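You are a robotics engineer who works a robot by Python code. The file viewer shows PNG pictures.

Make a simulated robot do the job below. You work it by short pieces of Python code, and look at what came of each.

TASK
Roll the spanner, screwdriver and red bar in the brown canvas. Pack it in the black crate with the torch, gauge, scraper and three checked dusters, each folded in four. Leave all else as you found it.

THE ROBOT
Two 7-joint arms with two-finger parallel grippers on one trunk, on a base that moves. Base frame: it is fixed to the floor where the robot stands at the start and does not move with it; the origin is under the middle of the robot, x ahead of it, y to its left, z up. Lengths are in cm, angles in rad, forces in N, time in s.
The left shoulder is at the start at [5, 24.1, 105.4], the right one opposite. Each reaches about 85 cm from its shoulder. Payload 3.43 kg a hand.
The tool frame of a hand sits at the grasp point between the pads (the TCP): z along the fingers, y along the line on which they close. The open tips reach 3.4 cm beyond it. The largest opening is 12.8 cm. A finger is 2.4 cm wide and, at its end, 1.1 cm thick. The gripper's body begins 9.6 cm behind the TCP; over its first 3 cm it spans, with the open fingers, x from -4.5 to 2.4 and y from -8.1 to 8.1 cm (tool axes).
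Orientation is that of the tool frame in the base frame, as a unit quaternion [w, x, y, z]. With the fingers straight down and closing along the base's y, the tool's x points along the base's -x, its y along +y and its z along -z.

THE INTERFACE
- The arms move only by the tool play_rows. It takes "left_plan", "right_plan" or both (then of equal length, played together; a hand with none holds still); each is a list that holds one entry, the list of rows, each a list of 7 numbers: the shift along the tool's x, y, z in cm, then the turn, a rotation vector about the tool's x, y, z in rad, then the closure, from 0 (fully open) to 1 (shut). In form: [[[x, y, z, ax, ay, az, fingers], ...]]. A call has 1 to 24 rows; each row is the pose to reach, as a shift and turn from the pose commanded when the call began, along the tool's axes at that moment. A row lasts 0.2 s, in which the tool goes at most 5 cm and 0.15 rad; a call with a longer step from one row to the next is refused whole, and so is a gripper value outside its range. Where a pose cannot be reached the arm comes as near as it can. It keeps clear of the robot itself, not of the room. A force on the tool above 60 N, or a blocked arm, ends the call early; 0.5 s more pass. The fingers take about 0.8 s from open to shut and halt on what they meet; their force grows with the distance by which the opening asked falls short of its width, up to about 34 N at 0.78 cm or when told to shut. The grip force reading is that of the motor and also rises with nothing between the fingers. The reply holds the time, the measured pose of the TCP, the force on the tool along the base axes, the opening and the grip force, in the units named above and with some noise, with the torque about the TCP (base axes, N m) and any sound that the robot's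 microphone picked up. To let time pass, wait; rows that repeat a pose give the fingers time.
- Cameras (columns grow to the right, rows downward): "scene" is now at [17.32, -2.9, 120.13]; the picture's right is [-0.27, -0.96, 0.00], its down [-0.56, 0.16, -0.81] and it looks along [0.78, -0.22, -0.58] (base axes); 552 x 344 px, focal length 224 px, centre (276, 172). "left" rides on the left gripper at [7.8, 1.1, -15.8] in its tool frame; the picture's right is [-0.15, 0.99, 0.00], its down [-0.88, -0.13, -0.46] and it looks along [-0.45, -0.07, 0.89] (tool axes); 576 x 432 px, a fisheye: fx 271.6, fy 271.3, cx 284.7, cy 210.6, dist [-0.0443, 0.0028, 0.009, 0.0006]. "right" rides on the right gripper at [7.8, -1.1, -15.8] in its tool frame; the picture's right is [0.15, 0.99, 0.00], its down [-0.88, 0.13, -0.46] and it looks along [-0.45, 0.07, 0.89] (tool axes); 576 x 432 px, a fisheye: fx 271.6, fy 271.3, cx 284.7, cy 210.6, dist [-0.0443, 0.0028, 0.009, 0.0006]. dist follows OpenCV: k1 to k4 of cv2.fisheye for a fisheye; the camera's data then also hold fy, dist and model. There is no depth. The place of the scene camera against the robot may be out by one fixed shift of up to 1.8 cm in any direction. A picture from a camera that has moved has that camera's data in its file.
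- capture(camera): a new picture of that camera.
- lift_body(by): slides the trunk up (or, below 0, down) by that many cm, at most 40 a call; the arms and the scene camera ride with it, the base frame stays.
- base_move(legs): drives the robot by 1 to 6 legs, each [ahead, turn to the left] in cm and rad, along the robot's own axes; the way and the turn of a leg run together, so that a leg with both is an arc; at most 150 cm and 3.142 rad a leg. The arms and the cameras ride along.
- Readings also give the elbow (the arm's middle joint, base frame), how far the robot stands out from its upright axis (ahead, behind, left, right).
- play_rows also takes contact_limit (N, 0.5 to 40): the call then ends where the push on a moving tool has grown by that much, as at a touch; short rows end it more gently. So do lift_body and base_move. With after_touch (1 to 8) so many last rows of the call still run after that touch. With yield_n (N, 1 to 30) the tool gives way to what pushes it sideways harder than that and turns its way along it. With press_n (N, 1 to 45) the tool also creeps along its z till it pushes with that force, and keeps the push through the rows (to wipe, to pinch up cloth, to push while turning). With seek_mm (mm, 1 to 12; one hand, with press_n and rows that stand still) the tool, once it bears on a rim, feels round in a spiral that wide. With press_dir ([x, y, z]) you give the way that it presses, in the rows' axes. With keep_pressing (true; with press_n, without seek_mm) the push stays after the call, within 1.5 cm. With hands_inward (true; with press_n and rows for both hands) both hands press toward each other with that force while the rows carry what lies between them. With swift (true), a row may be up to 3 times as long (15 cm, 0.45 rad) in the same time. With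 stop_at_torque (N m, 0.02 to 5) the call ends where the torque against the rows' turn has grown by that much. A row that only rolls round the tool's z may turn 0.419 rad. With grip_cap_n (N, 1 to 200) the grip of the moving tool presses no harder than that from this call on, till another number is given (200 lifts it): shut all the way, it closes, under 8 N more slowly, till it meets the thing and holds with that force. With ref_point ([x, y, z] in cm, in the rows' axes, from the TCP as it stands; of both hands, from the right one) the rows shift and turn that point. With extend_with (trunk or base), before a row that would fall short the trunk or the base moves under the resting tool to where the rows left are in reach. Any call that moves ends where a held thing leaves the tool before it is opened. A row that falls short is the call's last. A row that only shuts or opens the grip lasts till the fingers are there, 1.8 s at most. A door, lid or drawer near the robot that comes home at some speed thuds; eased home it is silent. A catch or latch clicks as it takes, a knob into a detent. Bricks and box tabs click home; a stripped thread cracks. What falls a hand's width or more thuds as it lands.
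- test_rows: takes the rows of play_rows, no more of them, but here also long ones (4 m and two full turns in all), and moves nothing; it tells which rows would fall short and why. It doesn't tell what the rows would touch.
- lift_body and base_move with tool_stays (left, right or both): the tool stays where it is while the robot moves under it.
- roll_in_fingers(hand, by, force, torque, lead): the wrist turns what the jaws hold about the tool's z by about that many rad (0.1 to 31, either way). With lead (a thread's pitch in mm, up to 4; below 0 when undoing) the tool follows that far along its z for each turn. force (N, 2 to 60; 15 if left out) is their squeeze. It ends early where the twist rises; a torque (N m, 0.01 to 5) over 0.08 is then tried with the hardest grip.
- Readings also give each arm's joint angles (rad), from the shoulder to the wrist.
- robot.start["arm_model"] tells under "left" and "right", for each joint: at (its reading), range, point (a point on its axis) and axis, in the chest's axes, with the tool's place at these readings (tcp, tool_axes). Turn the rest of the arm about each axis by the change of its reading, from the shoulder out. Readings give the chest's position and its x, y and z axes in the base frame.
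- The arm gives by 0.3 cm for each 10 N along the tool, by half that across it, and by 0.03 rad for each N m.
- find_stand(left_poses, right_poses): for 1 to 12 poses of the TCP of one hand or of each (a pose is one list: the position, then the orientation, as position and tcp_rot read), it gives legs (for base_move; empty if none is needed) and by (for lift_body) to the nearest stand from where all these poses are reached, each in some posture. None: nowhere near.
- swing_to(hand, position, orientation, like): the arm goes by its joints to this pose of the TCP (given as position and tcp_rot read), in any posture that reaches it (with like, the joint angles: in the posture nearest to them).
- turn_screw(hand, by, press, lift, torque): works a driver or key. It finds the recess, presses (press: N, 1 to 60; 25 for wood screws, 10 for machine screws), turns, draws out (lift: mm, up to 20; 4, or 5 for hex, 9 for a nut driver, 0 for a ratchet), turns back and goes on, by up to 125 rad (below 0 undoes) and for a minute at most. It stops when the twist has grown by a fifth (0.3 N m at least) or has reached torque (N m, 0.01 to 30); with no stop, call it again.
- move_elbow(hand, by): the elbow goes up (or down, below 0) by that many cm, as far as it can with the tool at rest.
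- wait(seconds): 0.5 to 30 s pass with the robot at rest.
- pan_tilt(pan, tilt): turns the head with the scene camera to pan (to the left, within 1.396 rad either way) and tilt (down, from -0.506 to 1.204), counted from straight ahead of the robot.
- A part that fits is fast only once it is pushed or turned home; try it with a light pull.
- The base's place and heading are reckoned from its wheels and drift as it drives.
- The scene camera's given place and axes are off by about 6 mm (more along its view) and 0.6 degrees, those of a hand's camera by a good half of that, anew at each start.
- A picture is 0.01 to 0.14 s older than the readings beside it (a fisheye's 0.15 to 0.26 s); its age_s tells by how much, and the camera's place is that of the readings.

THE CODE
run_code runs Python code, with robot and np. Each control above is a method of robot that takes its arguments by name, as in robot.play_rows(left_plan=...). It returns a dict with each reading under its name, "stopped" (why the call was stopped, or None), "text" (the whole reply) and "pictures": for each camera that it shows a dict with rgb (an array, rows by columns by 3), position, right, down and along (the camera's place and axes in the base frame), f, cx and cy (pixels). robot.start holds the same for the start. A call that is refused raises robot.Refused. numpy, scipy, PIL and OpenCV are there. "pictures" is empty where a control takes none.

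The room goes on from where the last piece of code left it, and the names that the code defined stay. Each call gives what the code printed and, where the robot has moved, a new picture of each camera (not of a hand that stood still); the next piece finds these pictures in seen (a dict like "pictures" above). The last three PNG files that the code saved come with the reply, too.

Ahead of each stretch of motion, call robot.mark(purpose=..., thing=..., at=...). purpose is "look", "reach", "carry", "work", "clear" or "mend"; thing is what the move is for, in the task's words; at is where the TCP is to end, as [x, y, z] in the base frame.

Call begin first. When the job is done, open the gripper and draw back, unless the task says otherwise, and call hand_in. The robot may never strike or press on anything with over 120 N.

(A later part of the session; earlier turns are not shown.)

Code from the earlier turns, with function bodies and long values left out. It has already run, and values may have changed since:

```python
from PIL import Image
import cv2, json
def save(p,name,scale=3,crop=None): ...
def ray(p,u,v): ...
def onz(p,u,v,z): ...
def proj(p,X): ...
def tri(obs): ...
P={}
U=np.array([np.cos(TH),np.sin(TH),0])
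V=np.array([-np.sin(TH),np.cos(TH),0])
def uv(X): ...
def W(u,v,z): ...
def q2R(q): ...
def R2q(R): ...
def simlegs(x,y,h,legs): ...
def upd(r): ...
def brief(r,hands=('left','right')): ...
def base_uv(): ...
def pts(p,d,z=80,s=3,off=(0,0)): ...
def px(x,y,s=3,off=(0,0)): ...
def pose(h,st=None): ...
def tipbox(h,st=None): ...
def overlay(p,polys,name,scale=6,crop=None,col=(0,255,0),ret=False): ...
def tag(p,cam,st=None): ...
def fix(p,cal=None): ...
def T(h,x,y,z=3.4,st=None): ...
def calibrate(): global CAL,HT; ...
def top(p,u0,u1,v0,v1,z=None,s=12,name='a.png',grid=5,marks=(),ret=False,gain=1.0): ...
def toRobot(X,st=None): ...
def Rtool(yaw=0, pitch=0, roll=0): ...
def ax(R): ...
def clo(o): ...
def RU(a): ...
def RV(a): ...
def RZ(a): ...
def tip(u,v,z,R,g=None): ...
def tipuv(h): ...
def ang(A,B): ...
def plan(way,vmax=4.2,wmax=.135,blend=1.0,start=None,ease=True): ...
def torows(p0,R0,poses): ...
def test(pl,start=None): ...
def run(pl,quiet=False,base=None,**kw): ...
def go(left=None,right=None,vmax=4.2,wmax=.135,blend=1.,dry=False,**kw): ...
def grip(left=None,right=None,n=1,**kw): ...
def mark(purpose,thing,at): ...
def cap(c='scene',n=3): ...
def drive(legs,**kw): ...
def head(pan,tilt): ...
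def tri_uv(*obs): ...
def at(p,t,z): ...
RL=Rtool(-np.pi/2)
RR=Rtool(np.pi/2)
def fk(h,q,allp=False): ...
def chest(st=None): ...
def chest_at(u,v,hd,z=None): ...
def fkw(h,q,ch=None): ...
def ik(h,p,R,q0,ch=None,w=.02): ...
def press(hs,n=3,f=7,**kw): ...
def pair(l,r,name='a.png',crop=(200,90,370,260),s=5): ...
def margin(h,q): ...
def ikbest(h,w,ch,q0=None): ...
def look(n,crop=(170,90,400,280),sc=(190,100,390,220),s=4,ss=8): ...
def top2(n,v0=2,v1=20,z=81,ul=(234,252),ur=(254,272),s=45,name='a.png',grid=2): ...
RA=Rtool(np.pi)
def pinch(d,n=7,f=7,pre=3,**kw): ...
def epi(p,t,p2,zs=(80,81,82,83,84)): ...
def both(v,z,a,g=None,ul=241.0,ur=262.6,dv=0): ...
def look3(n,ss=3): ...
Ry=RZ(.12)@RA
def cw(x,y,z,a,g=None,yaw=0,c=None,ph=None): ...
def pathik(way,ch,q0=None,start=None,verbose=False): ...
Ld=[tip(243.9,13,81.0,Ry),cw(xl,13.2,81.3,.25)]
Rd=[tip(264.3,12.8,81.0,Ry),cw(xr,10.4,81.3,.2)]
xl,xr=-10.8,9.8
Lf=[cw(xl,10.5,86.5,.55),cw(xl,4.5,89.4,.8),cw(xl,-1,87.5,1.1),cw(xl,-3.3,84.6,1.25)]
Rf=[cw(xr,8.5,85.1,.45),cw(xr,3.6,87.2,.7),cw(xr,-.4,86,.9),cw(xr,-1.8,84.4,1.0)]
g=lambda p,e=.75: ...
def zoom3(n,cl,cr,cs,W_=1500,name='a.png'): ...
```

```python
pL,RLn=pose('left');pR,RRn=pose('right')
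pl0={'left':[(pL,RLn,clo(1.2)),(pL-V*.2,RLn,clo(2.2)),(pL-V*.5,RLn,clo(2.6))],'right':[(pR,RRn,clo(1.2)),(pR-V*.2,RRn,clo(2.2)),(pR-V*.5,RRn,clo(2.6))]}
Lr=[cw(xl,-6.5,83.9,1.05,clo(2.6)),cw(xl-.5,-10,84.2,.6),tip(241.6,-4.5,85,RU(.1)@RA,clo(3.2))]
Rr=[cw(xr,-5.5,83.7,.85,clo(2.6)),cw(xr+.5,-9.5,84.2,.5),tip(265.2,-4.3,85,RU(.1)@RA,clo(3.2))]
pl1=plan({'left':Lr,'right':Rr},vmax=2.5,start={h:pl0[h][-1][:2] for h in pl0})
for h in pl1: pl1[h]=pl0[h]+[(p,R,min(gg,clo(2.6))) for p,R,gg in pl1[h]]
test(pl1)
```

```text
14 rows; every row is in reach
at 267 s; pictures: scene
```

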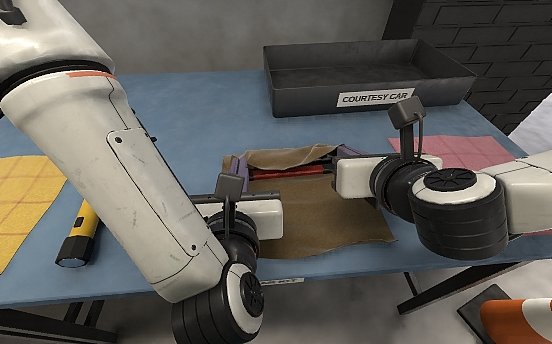

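```python
mark('clear','brown canvas',Rr[-1][0])
for h in pl1: pl1[h]=pl1[h][:3]+[(pl1[h][2][0]-V*.2,)+pl1[h][2][1:]]+pl1[h][3:]
r=run(pl1)
look3(56)
```

```text
t=270.4 stop=None
  left joints allow a turn about the tool's z of: [4.887, -1.222]
  right joints allow a turn about the tool's z of: [1.92, -4.363]
 left tip=[241.64  -4.55  85.03] err=[ 0.02 -0.05  0.03]/0.005 F=[0.8  1.03 0.4 ] open=3.12 grip=0.0 q=[ 2.    0.47 -1.72  2.25 -1.33  1.4   1.83]
 right tip=[265.2   -4.31  84.97] err=[-0.01 -0.02 -0.03]/0.007 F=[-1.44 -0.42  0.6 ] open=3.08 grip=0.1 q=[ 2.1   0.83 -1.87  2.33 -1.35  1.39  1.34]
at 270 s; pictures: scene, right, left, b.png, a.png
```

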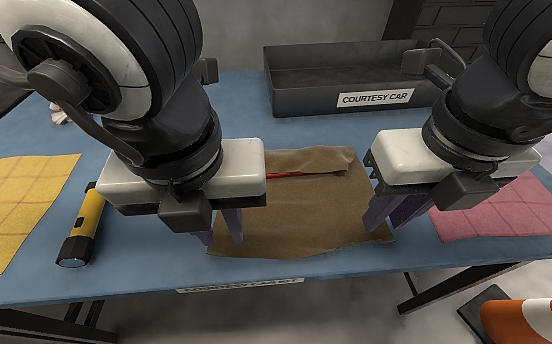

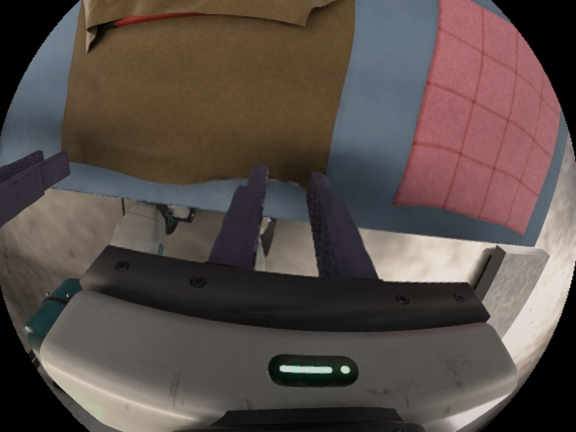

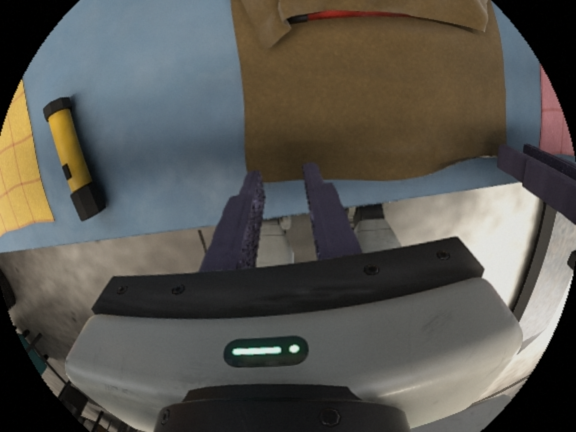

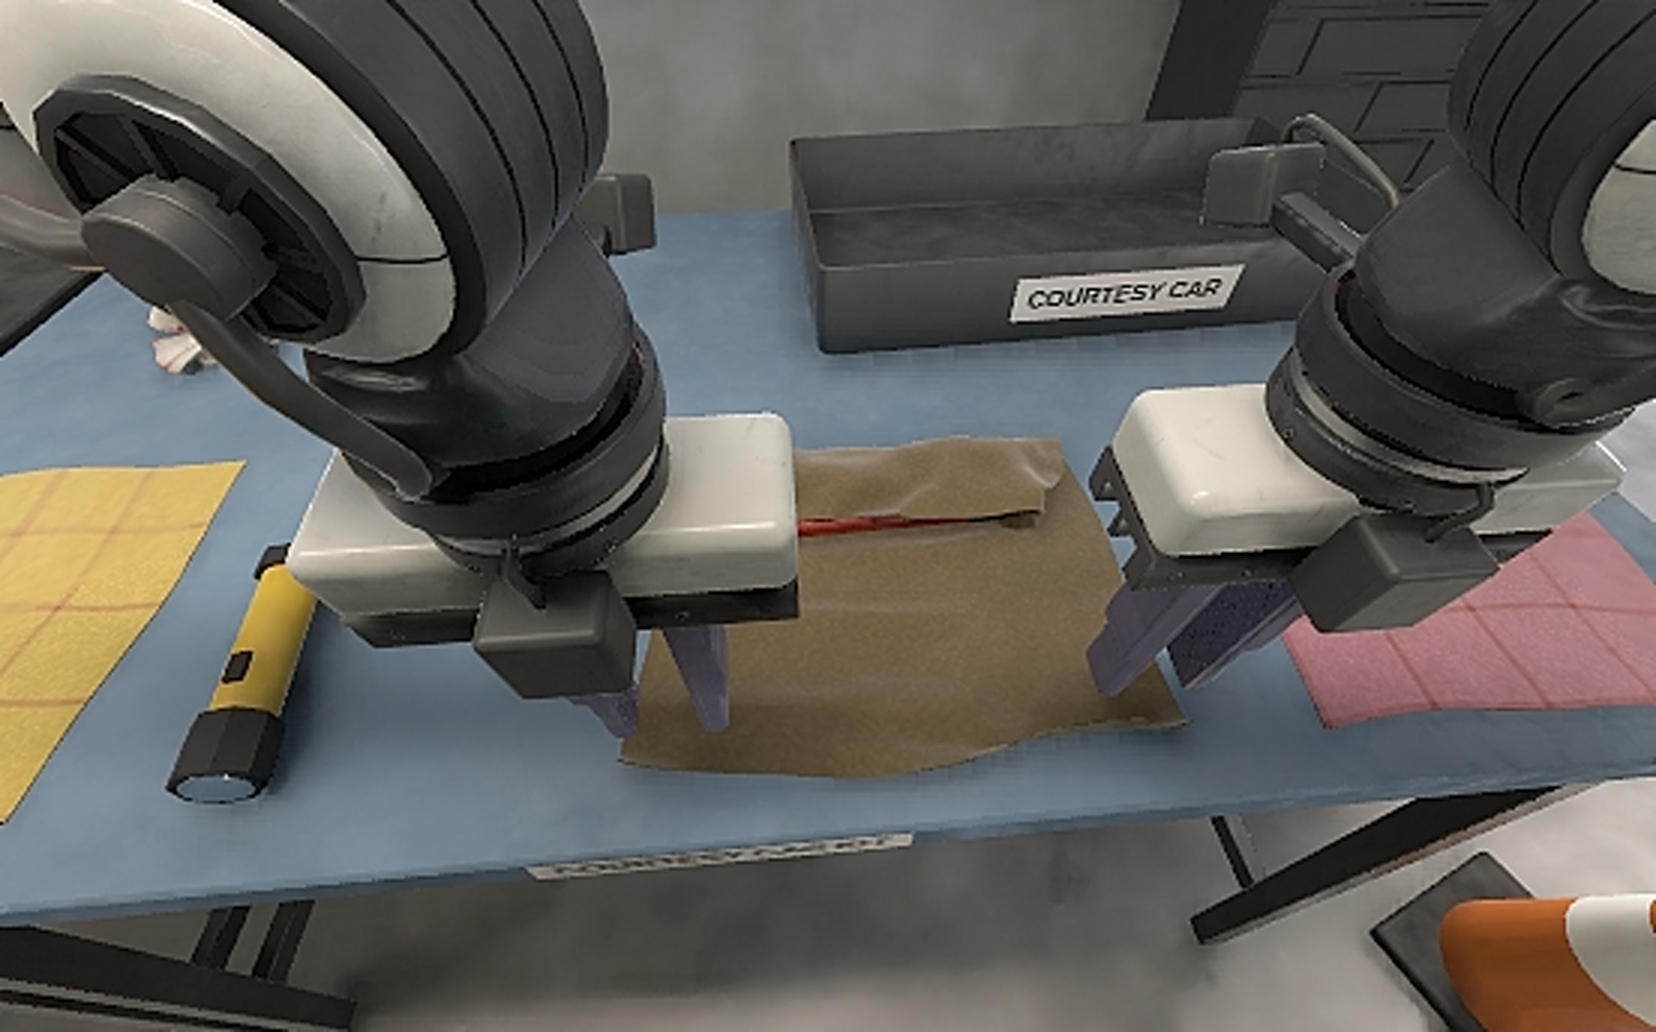

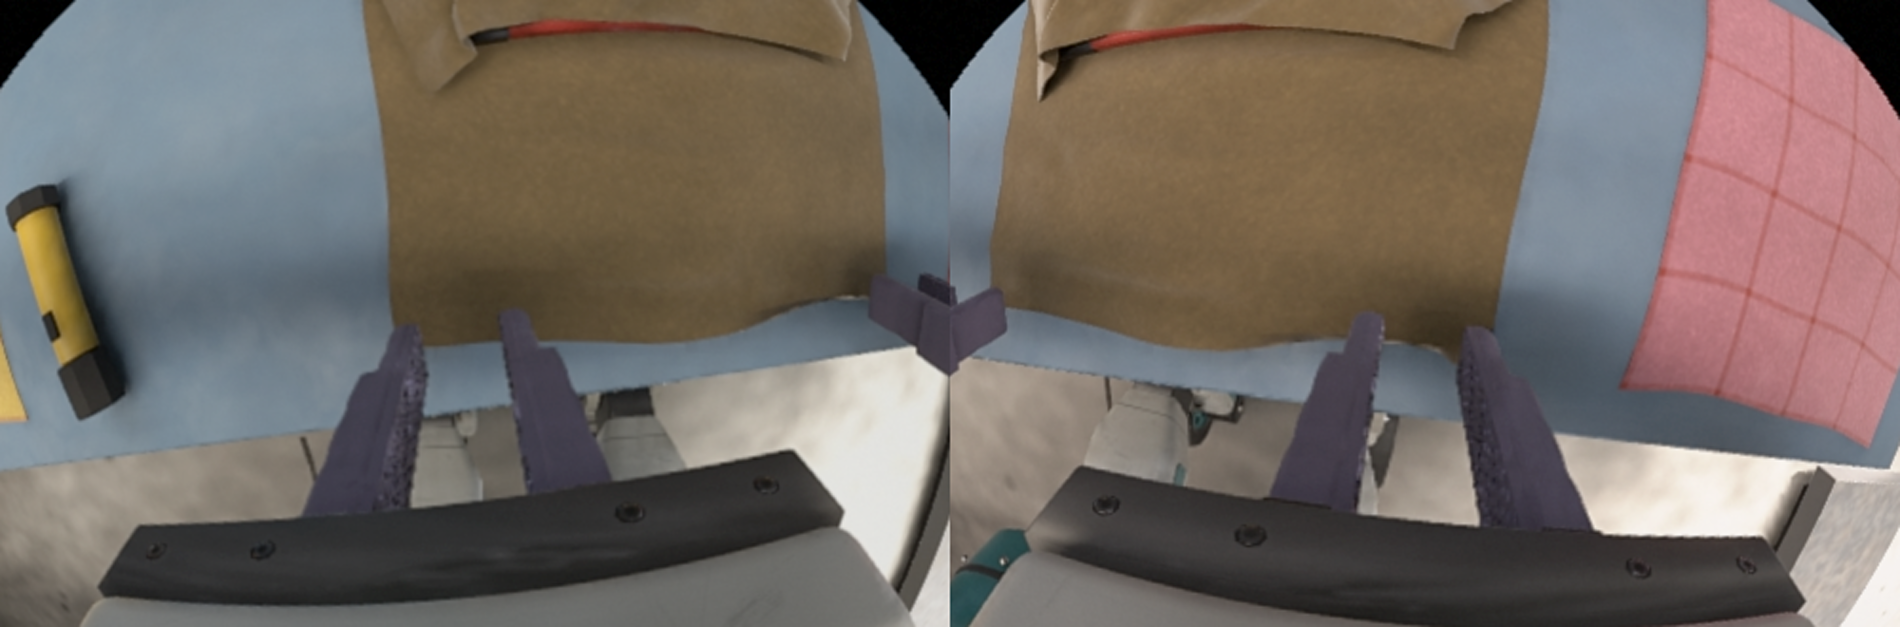

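```python
top2(56,v0=-10,v1=14,z=80.2,ul=(234,254),ur=(253,273),name='c.png',s=40)
top(P['s56'],244,280,-12,24,z=80.2,s=28,name='a.png',gain=1.3,grid=2)
```

```text
at 270 s; pictures: c.png, a.png
```

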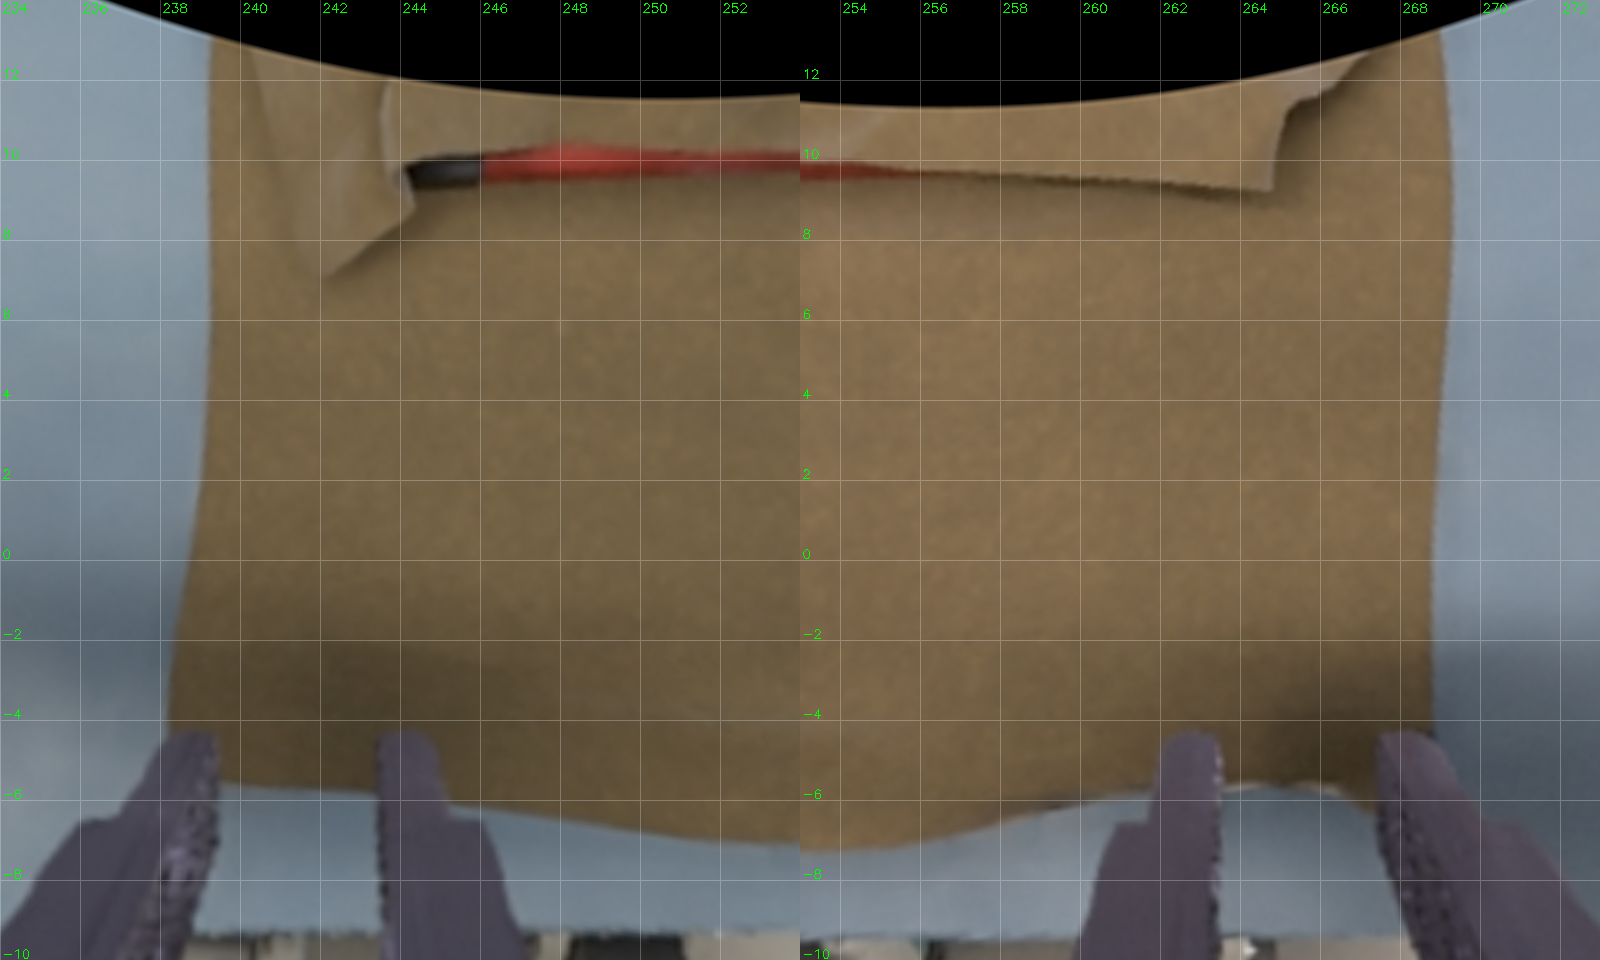

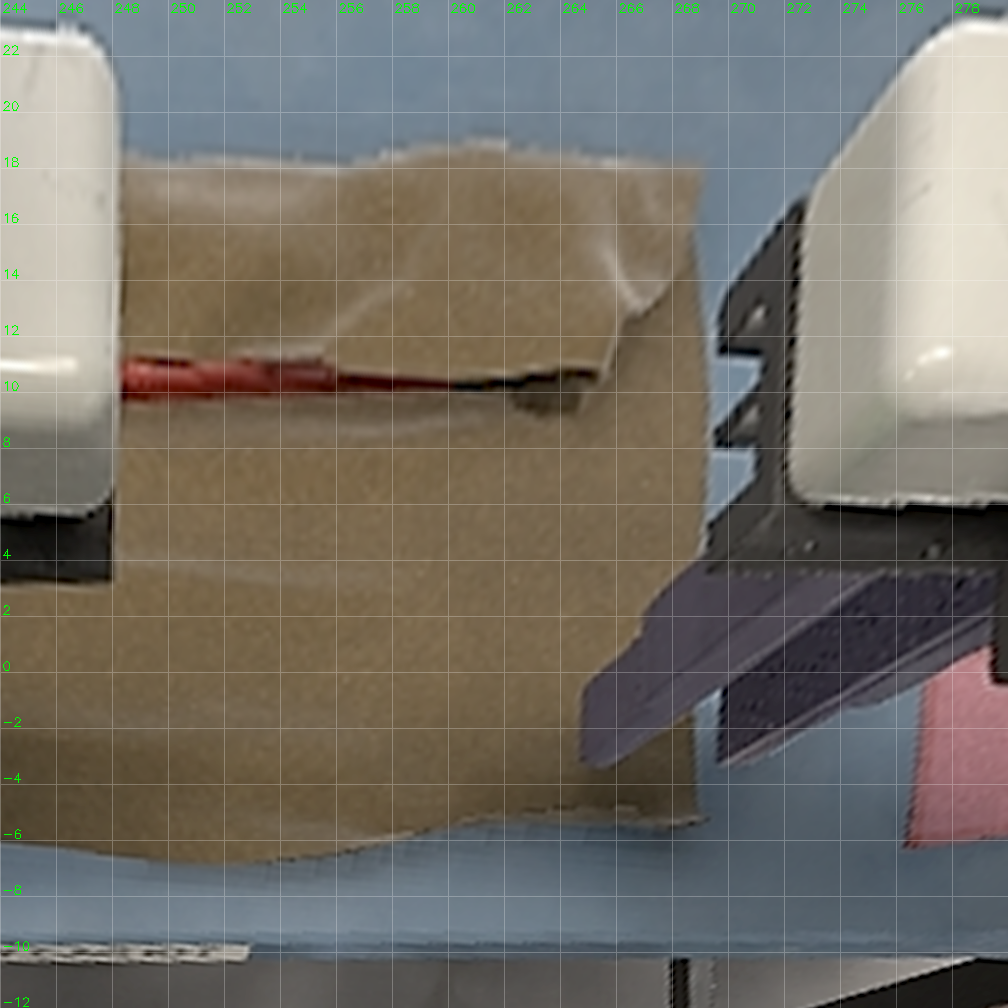

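```python
def T(u,v,z,a,g=None,yaw=0): return tip(u,v,z,RZ(yaw)@RU(a)@RA,g)
Lo=[T(243,-4.5,83,0),T(243.2,-.5,88.5,-.15),T(243.3,7.5,92.3,-.3),T(243.3,15.5,89.5,-.3),T(243.3,20.3,83.2,-.22)]
Ro=[T(263.8,-4.5,83,0),T(263.7,-.5,88.5,-.15),T(263.7,7.5,92.3,-.3),T(263.7,15.5,89.5,-.3),T(263.7,20.6,83.2,-.2)]
r=go(left=[T(241.7,-5.2,80.4,0)]+Lo,right=[T(265,-5.4,80.5,0)]+Ro,dry=True)
if 'every row' in r['text']:
    mark('reach','brown canvas',T(265,-5.4,80.4,0)[0])
    r=go(left=[T(241.7,-5.2,80.4,0,yaw=-.05)],right=[T(265,-5.4,80.4,0)],vmax=2,quiet=True)
    r=pinch({'left':U*1.3,'right':-U*1.3},grip_cap_n=30)
    look3(57)
```

```text
12 rows; every row is in reach
t=274.5 stop=None
  left_mean force: [-0.8, 0.71, 7.08]
  right_mean force: [0.78, -1.31, 8.23]
  left joints allow a turn about the tool's z of: [4.712, -1.222]
  right joints allow a turn about the tool's z of: [1.92, -4.363]
 left tip=[243.    -5.14  80.17] err=[-0.01  0.02 -0.18]/0.004 F=[-0.77  0.36  6.3 ] open=0.20 grip=34.0 q=[ 1.87  0.42 -1.78  2.18 -1.4   1.35  1.76]
 right tip=[263.7   -5.38  80.16] err=[ 0.    0.06 -0.23]/0.008 F=[ 1.22 -0.73  7.9 ] open=0.24 grip=34.4 q=[ 1.98  0.74 -1.94  2.29 -1.4   1.32  1.37]
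at 275 s; pictures: scene, right, left, b.png, a.png
```

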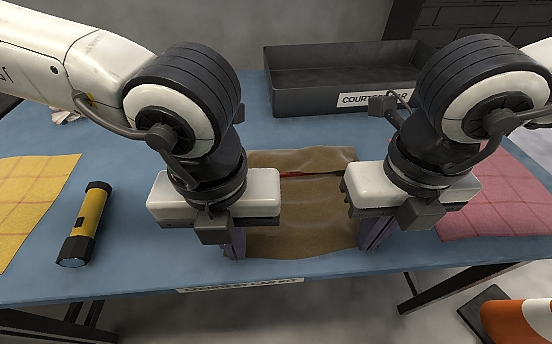

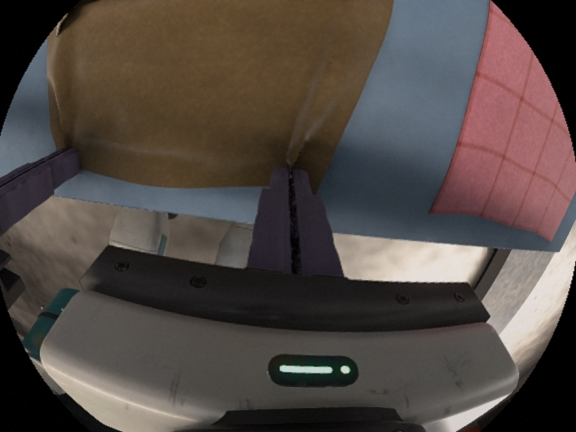

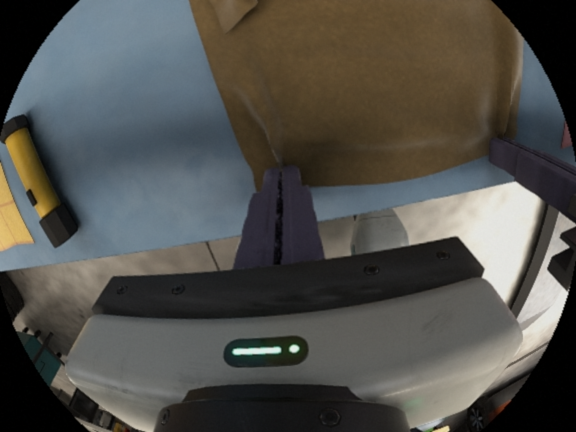

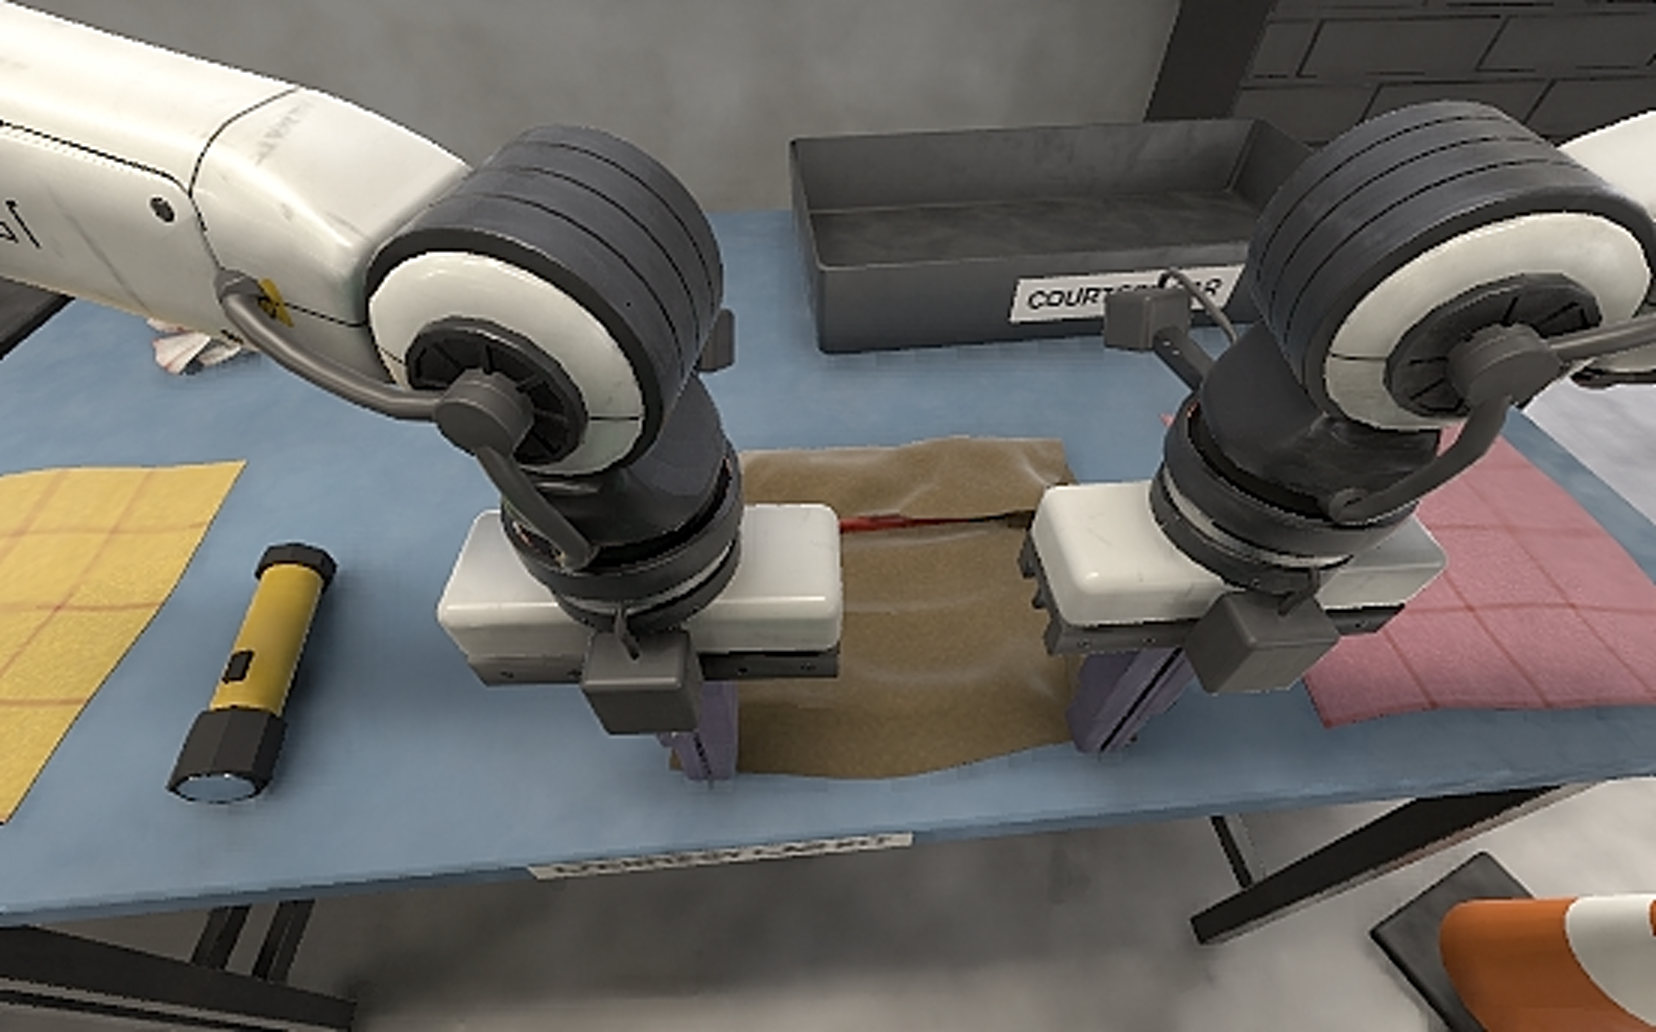

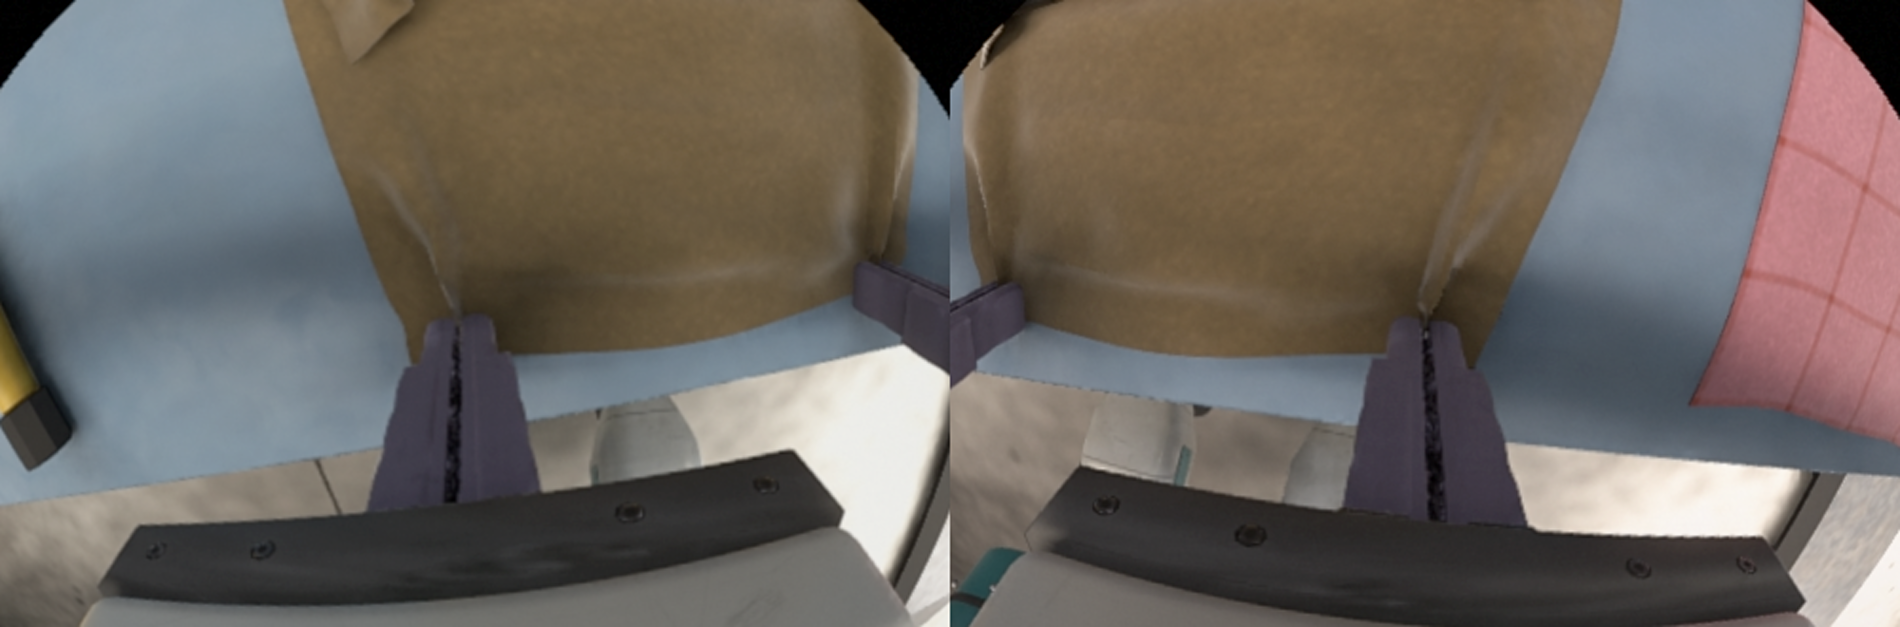

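```python
Lo=[T(243.1,-4.3,83,0),T(243.3,-.5,88.5,-.15),T(243.6,7.5,92.3,-.3),T(243.7,15.5,89.5,-.3),T(243.7,20.3,83.4,-.22)]
Ro=[T(263.7,-4.5,83,0),T(263.6,-.5,88.5,-.15),T(263.5,7.5,92.3,-.3),T(263.5,15.5,89.5,-.3),T(263.5,20.6,83.4,-.2)]
mark('work','brown canvas',Ro[-1][0])
r=go(left=Lo,right=Ro,vmax=2.4,blend=.7)
look3(58)
```

```text
t=278.5 stop=None
  left joints allow a turn about the tool's z of: [3.665, -2.269]
  right joints allow a turn about the tool's z of: [2.618, -3.316]
 left tip=[243.71  20.35  83.  ] err=[ 0.03  0.05 -0.4 ]/0.006 F=[ 1.56 -0.5  -0.6 ] open=0.20 grip=33.9 q=[ 1.7   0.   -1.75  0.58 -1.22  1.76  0.68]
 right tip=[263.57  20.57  83.03] err=[ 0.07 -0.02 -0.37]/0.002 F=[-0.91 -1.6   2.5 ] open=0.24 grip=33.7 q=[ 1.72  0.03 -1.89  0.5  -1.16  1.75  0.36]
at 279 s; pictures: scene, right, left, b.png, a.png
```

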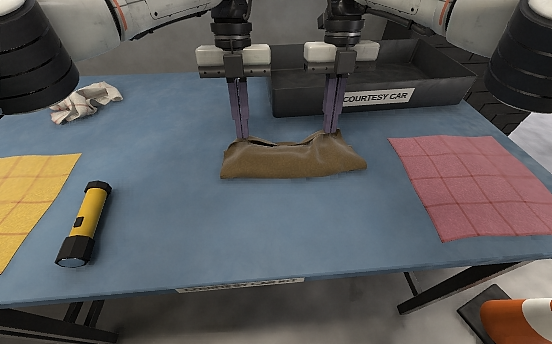

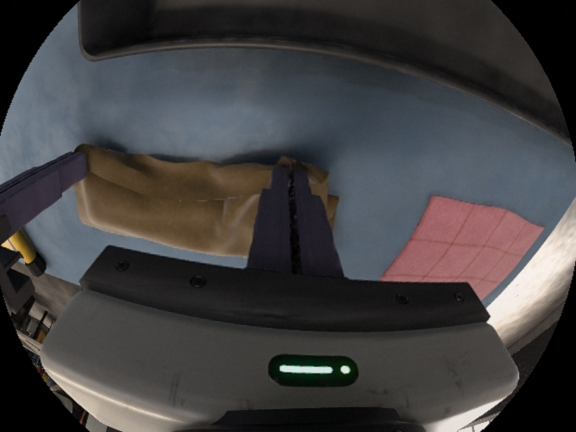

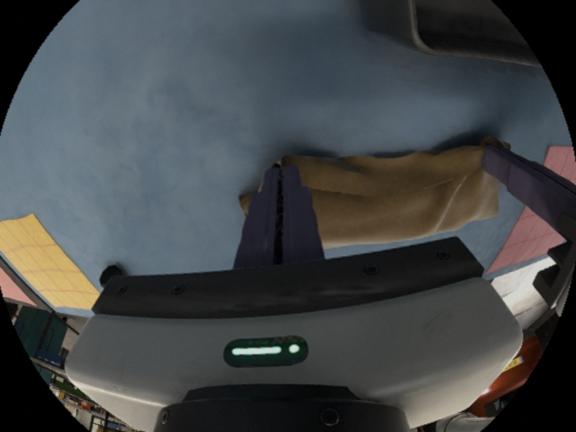

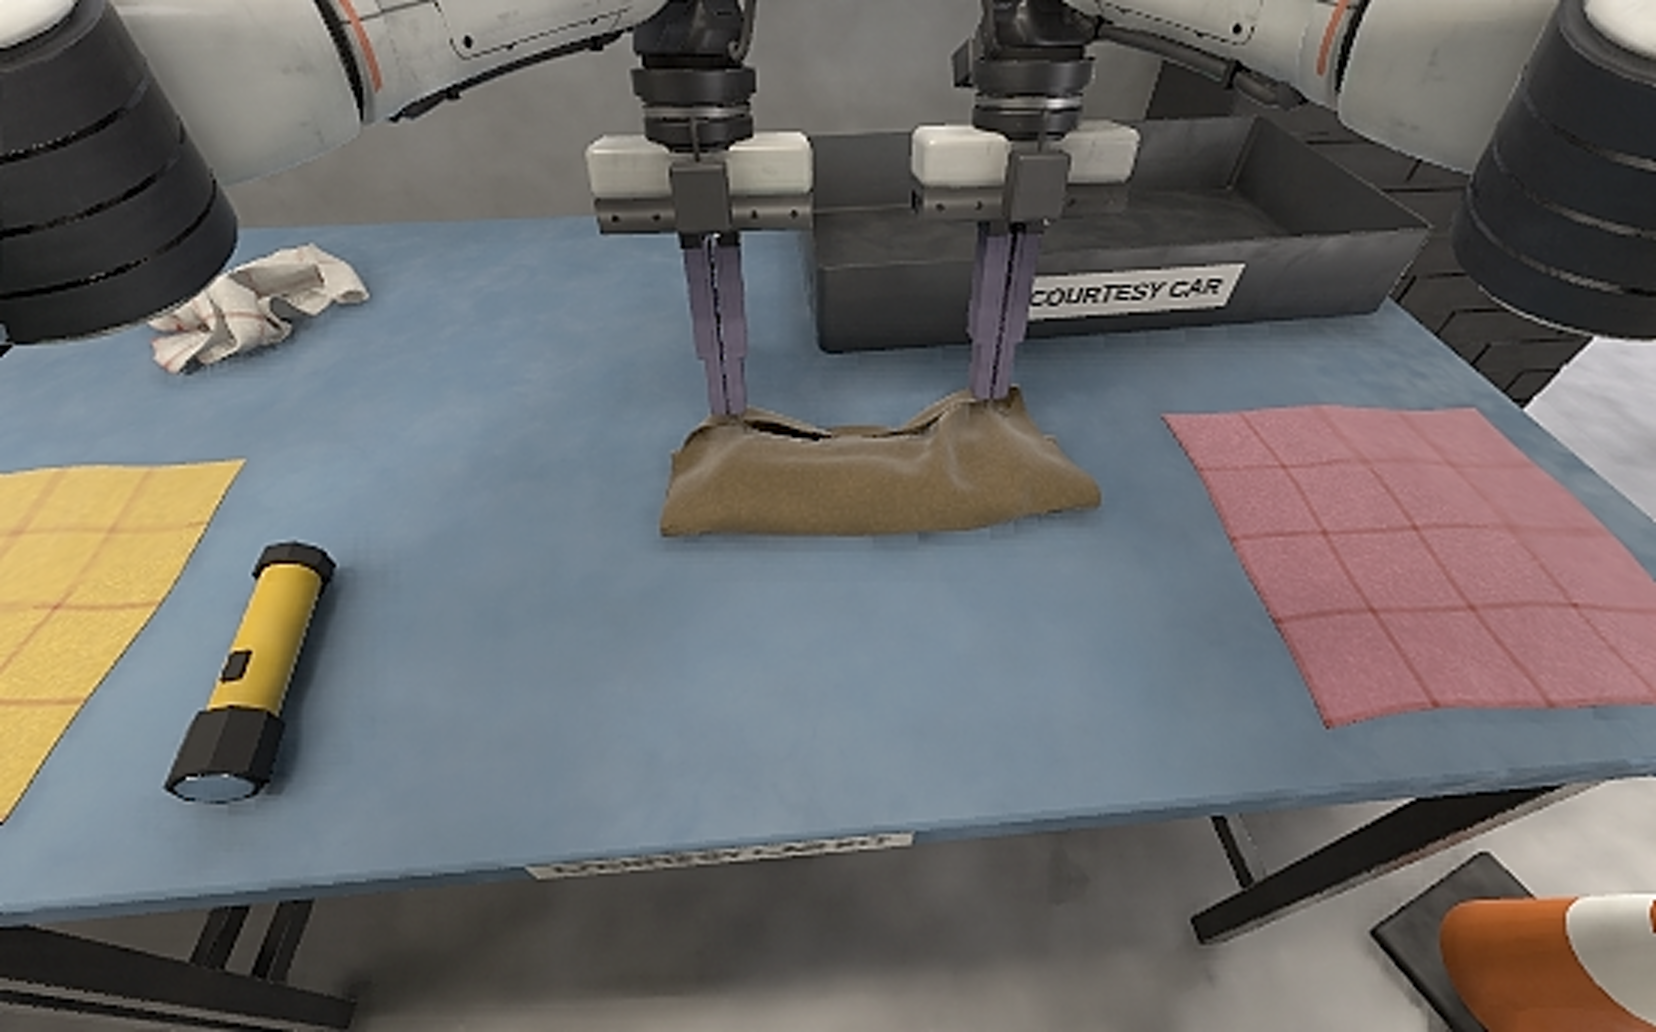

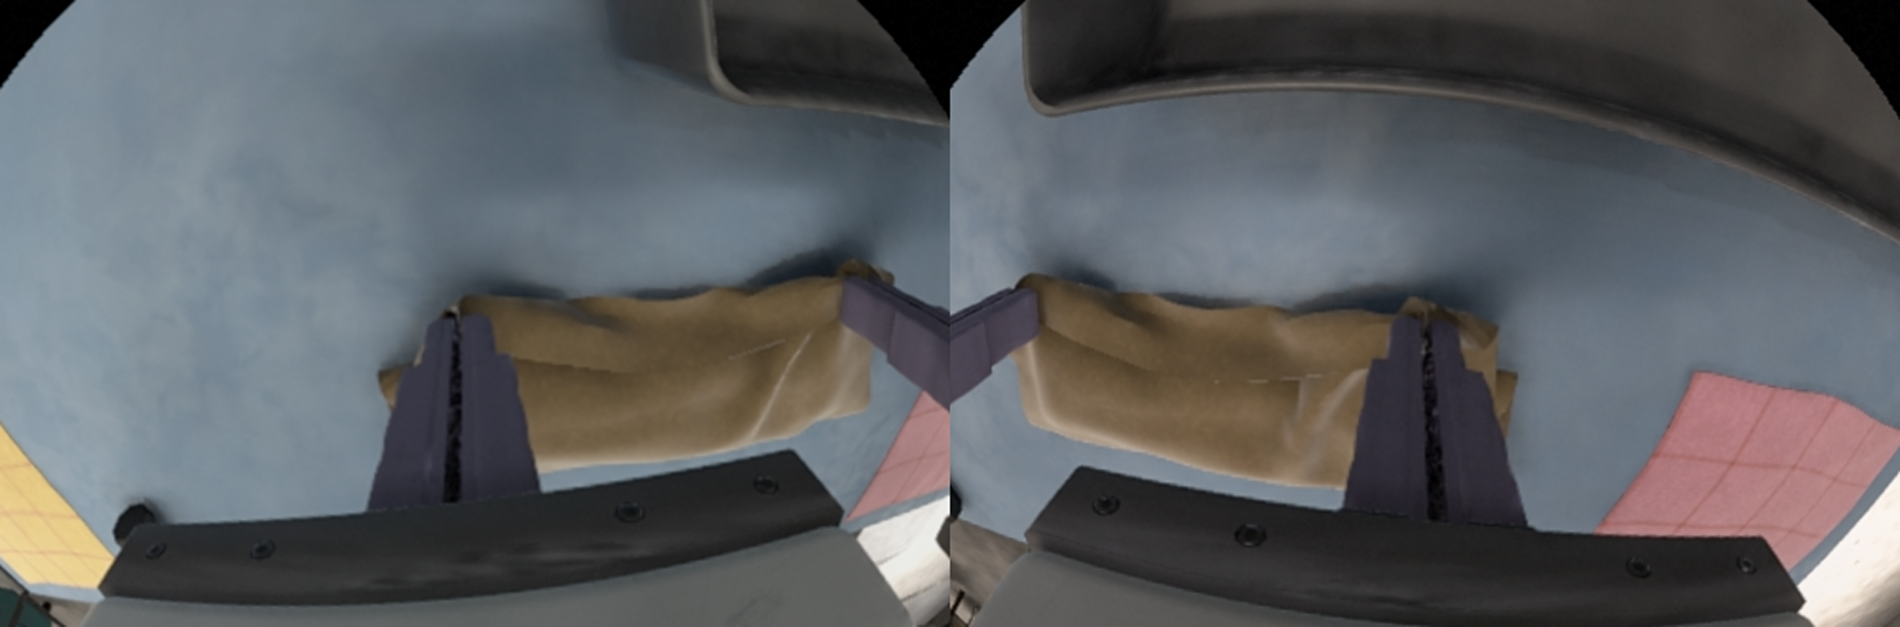

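```python
a=top(P['l58'],236,272,7,25,s=42,z=82.3,grid=2,ret=True,gain=1.4);b=top(P['r58'],236,272,7,25,s=42,z=82.3,grid=2,ret=True,gain=1.4)
Image.fromarray(np.vstack([a,b])).save('c.png')
save(g(P['s58']),'a.png',10,(210,115,375,190))
print(at(P['s58'],px(860,535),80.3),at(P['s58'],px(665,534),80.3),at(P['s58'],px(1098,505),80.3))
```

```text
[252.51   9.3   80.3 ] [239.34  10.46  80.3 ] [269.56  10.69  80.3 ]
at 279 s; pictures: c.png, a.png
```

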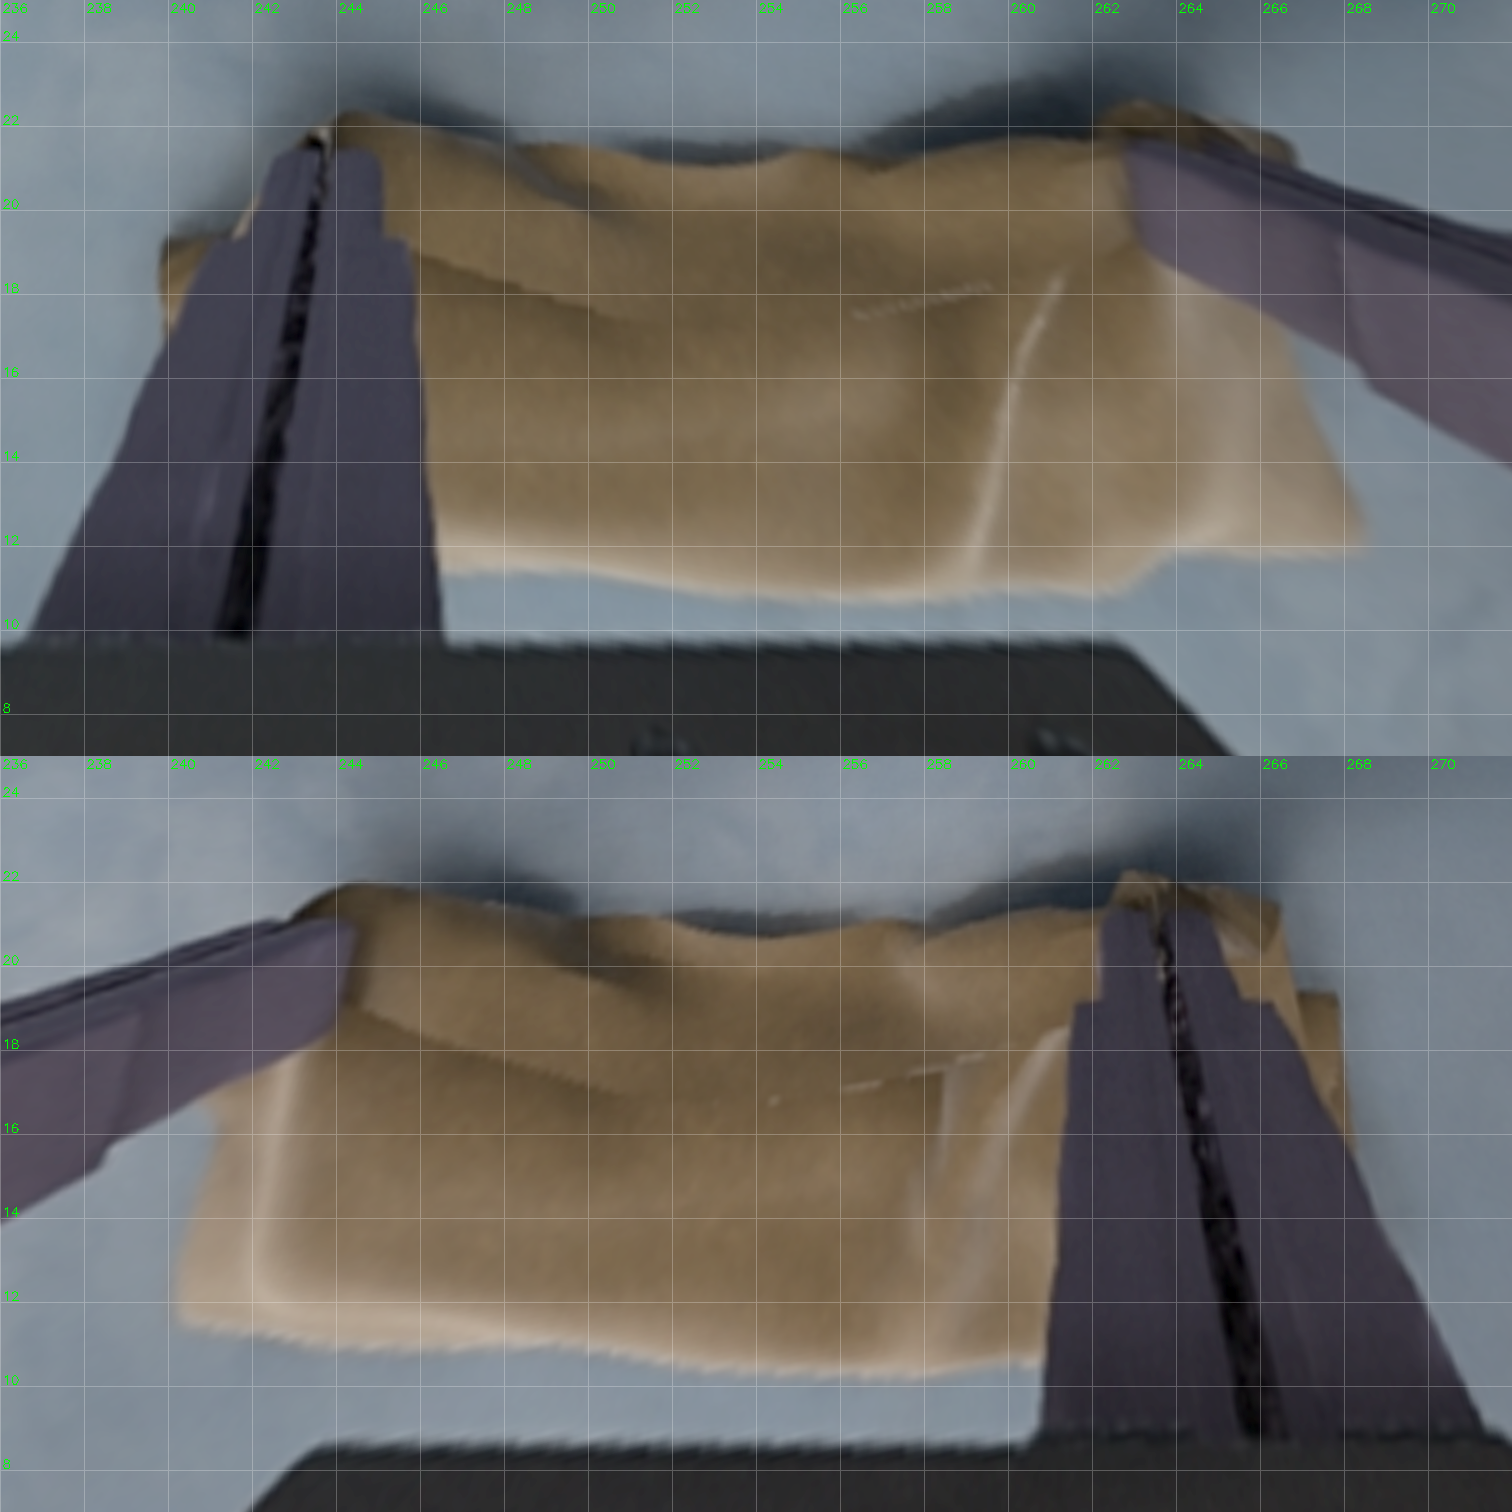

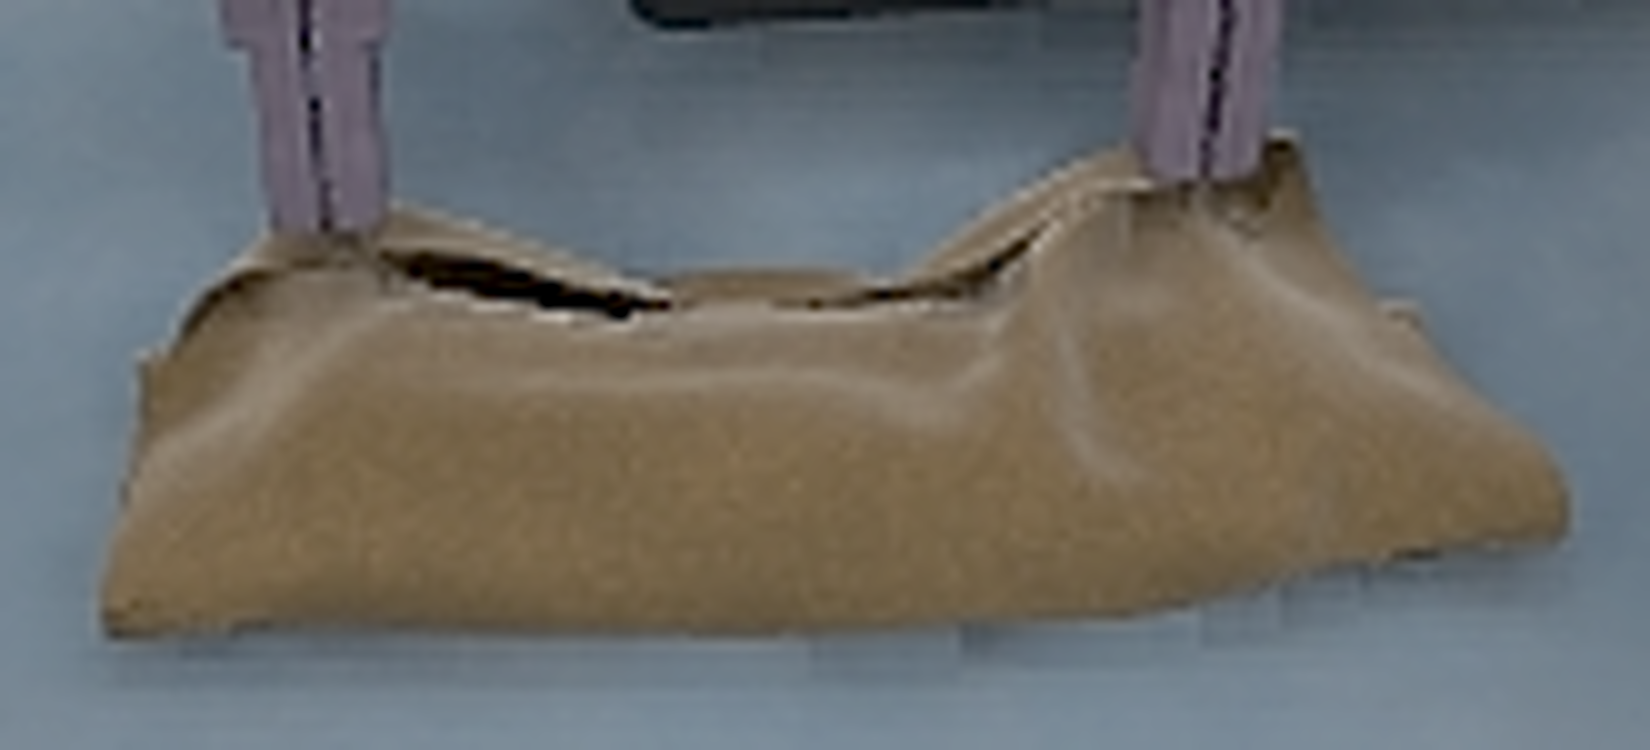

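```python
Lo=[tip(244.1,21.4,83,RZ(.8)@RU(-.1)@RA),tip(244.6,22.6,82.6,RL)]
Ro=[tip(263.6,21.6,83,RZ(-.8)@RU(-.1)@RA),tip(263.4,22.8,82.6,RR)]
mark('work','brown canvas',Ro[-1][0])
r=go(left=Lo,right=Ro,wmax=.14,dry=True)
if 'every row' in r['text']:
    r=go(left=Lo,right=Ro,wmax=.14)
    look3(59)
```

```text
13 rows; every row is in reach
t=281.7 stop=None
  left joints allow a turn about the tool's z of: [5.411, -0.698]
  right joints allow a turn about the tool's z of: [1.047, -5.061]
 left tip=[244.57  22.58  82.65] err=[-0.04 -0.02  0.05]/0.005 F=[-0.06 -1.3   0.1 ] open=0.20 grip=34.4 q=[ 1.8   0.11 -1.91  0.92 -1.19  1.47  2.41]
 right tip=[263.32  22.82  82.62] err=[-0.07  0.03  0.02]/0.006 F=[-4.03 -2.09  1.7 ] open=0.24 grip=33.6 q=[ 1.84  0.17 -2.03  0.87 -1.1   1.44  2.08]
at 282 s; pictures: scene, right, left, b.png, a.png
```

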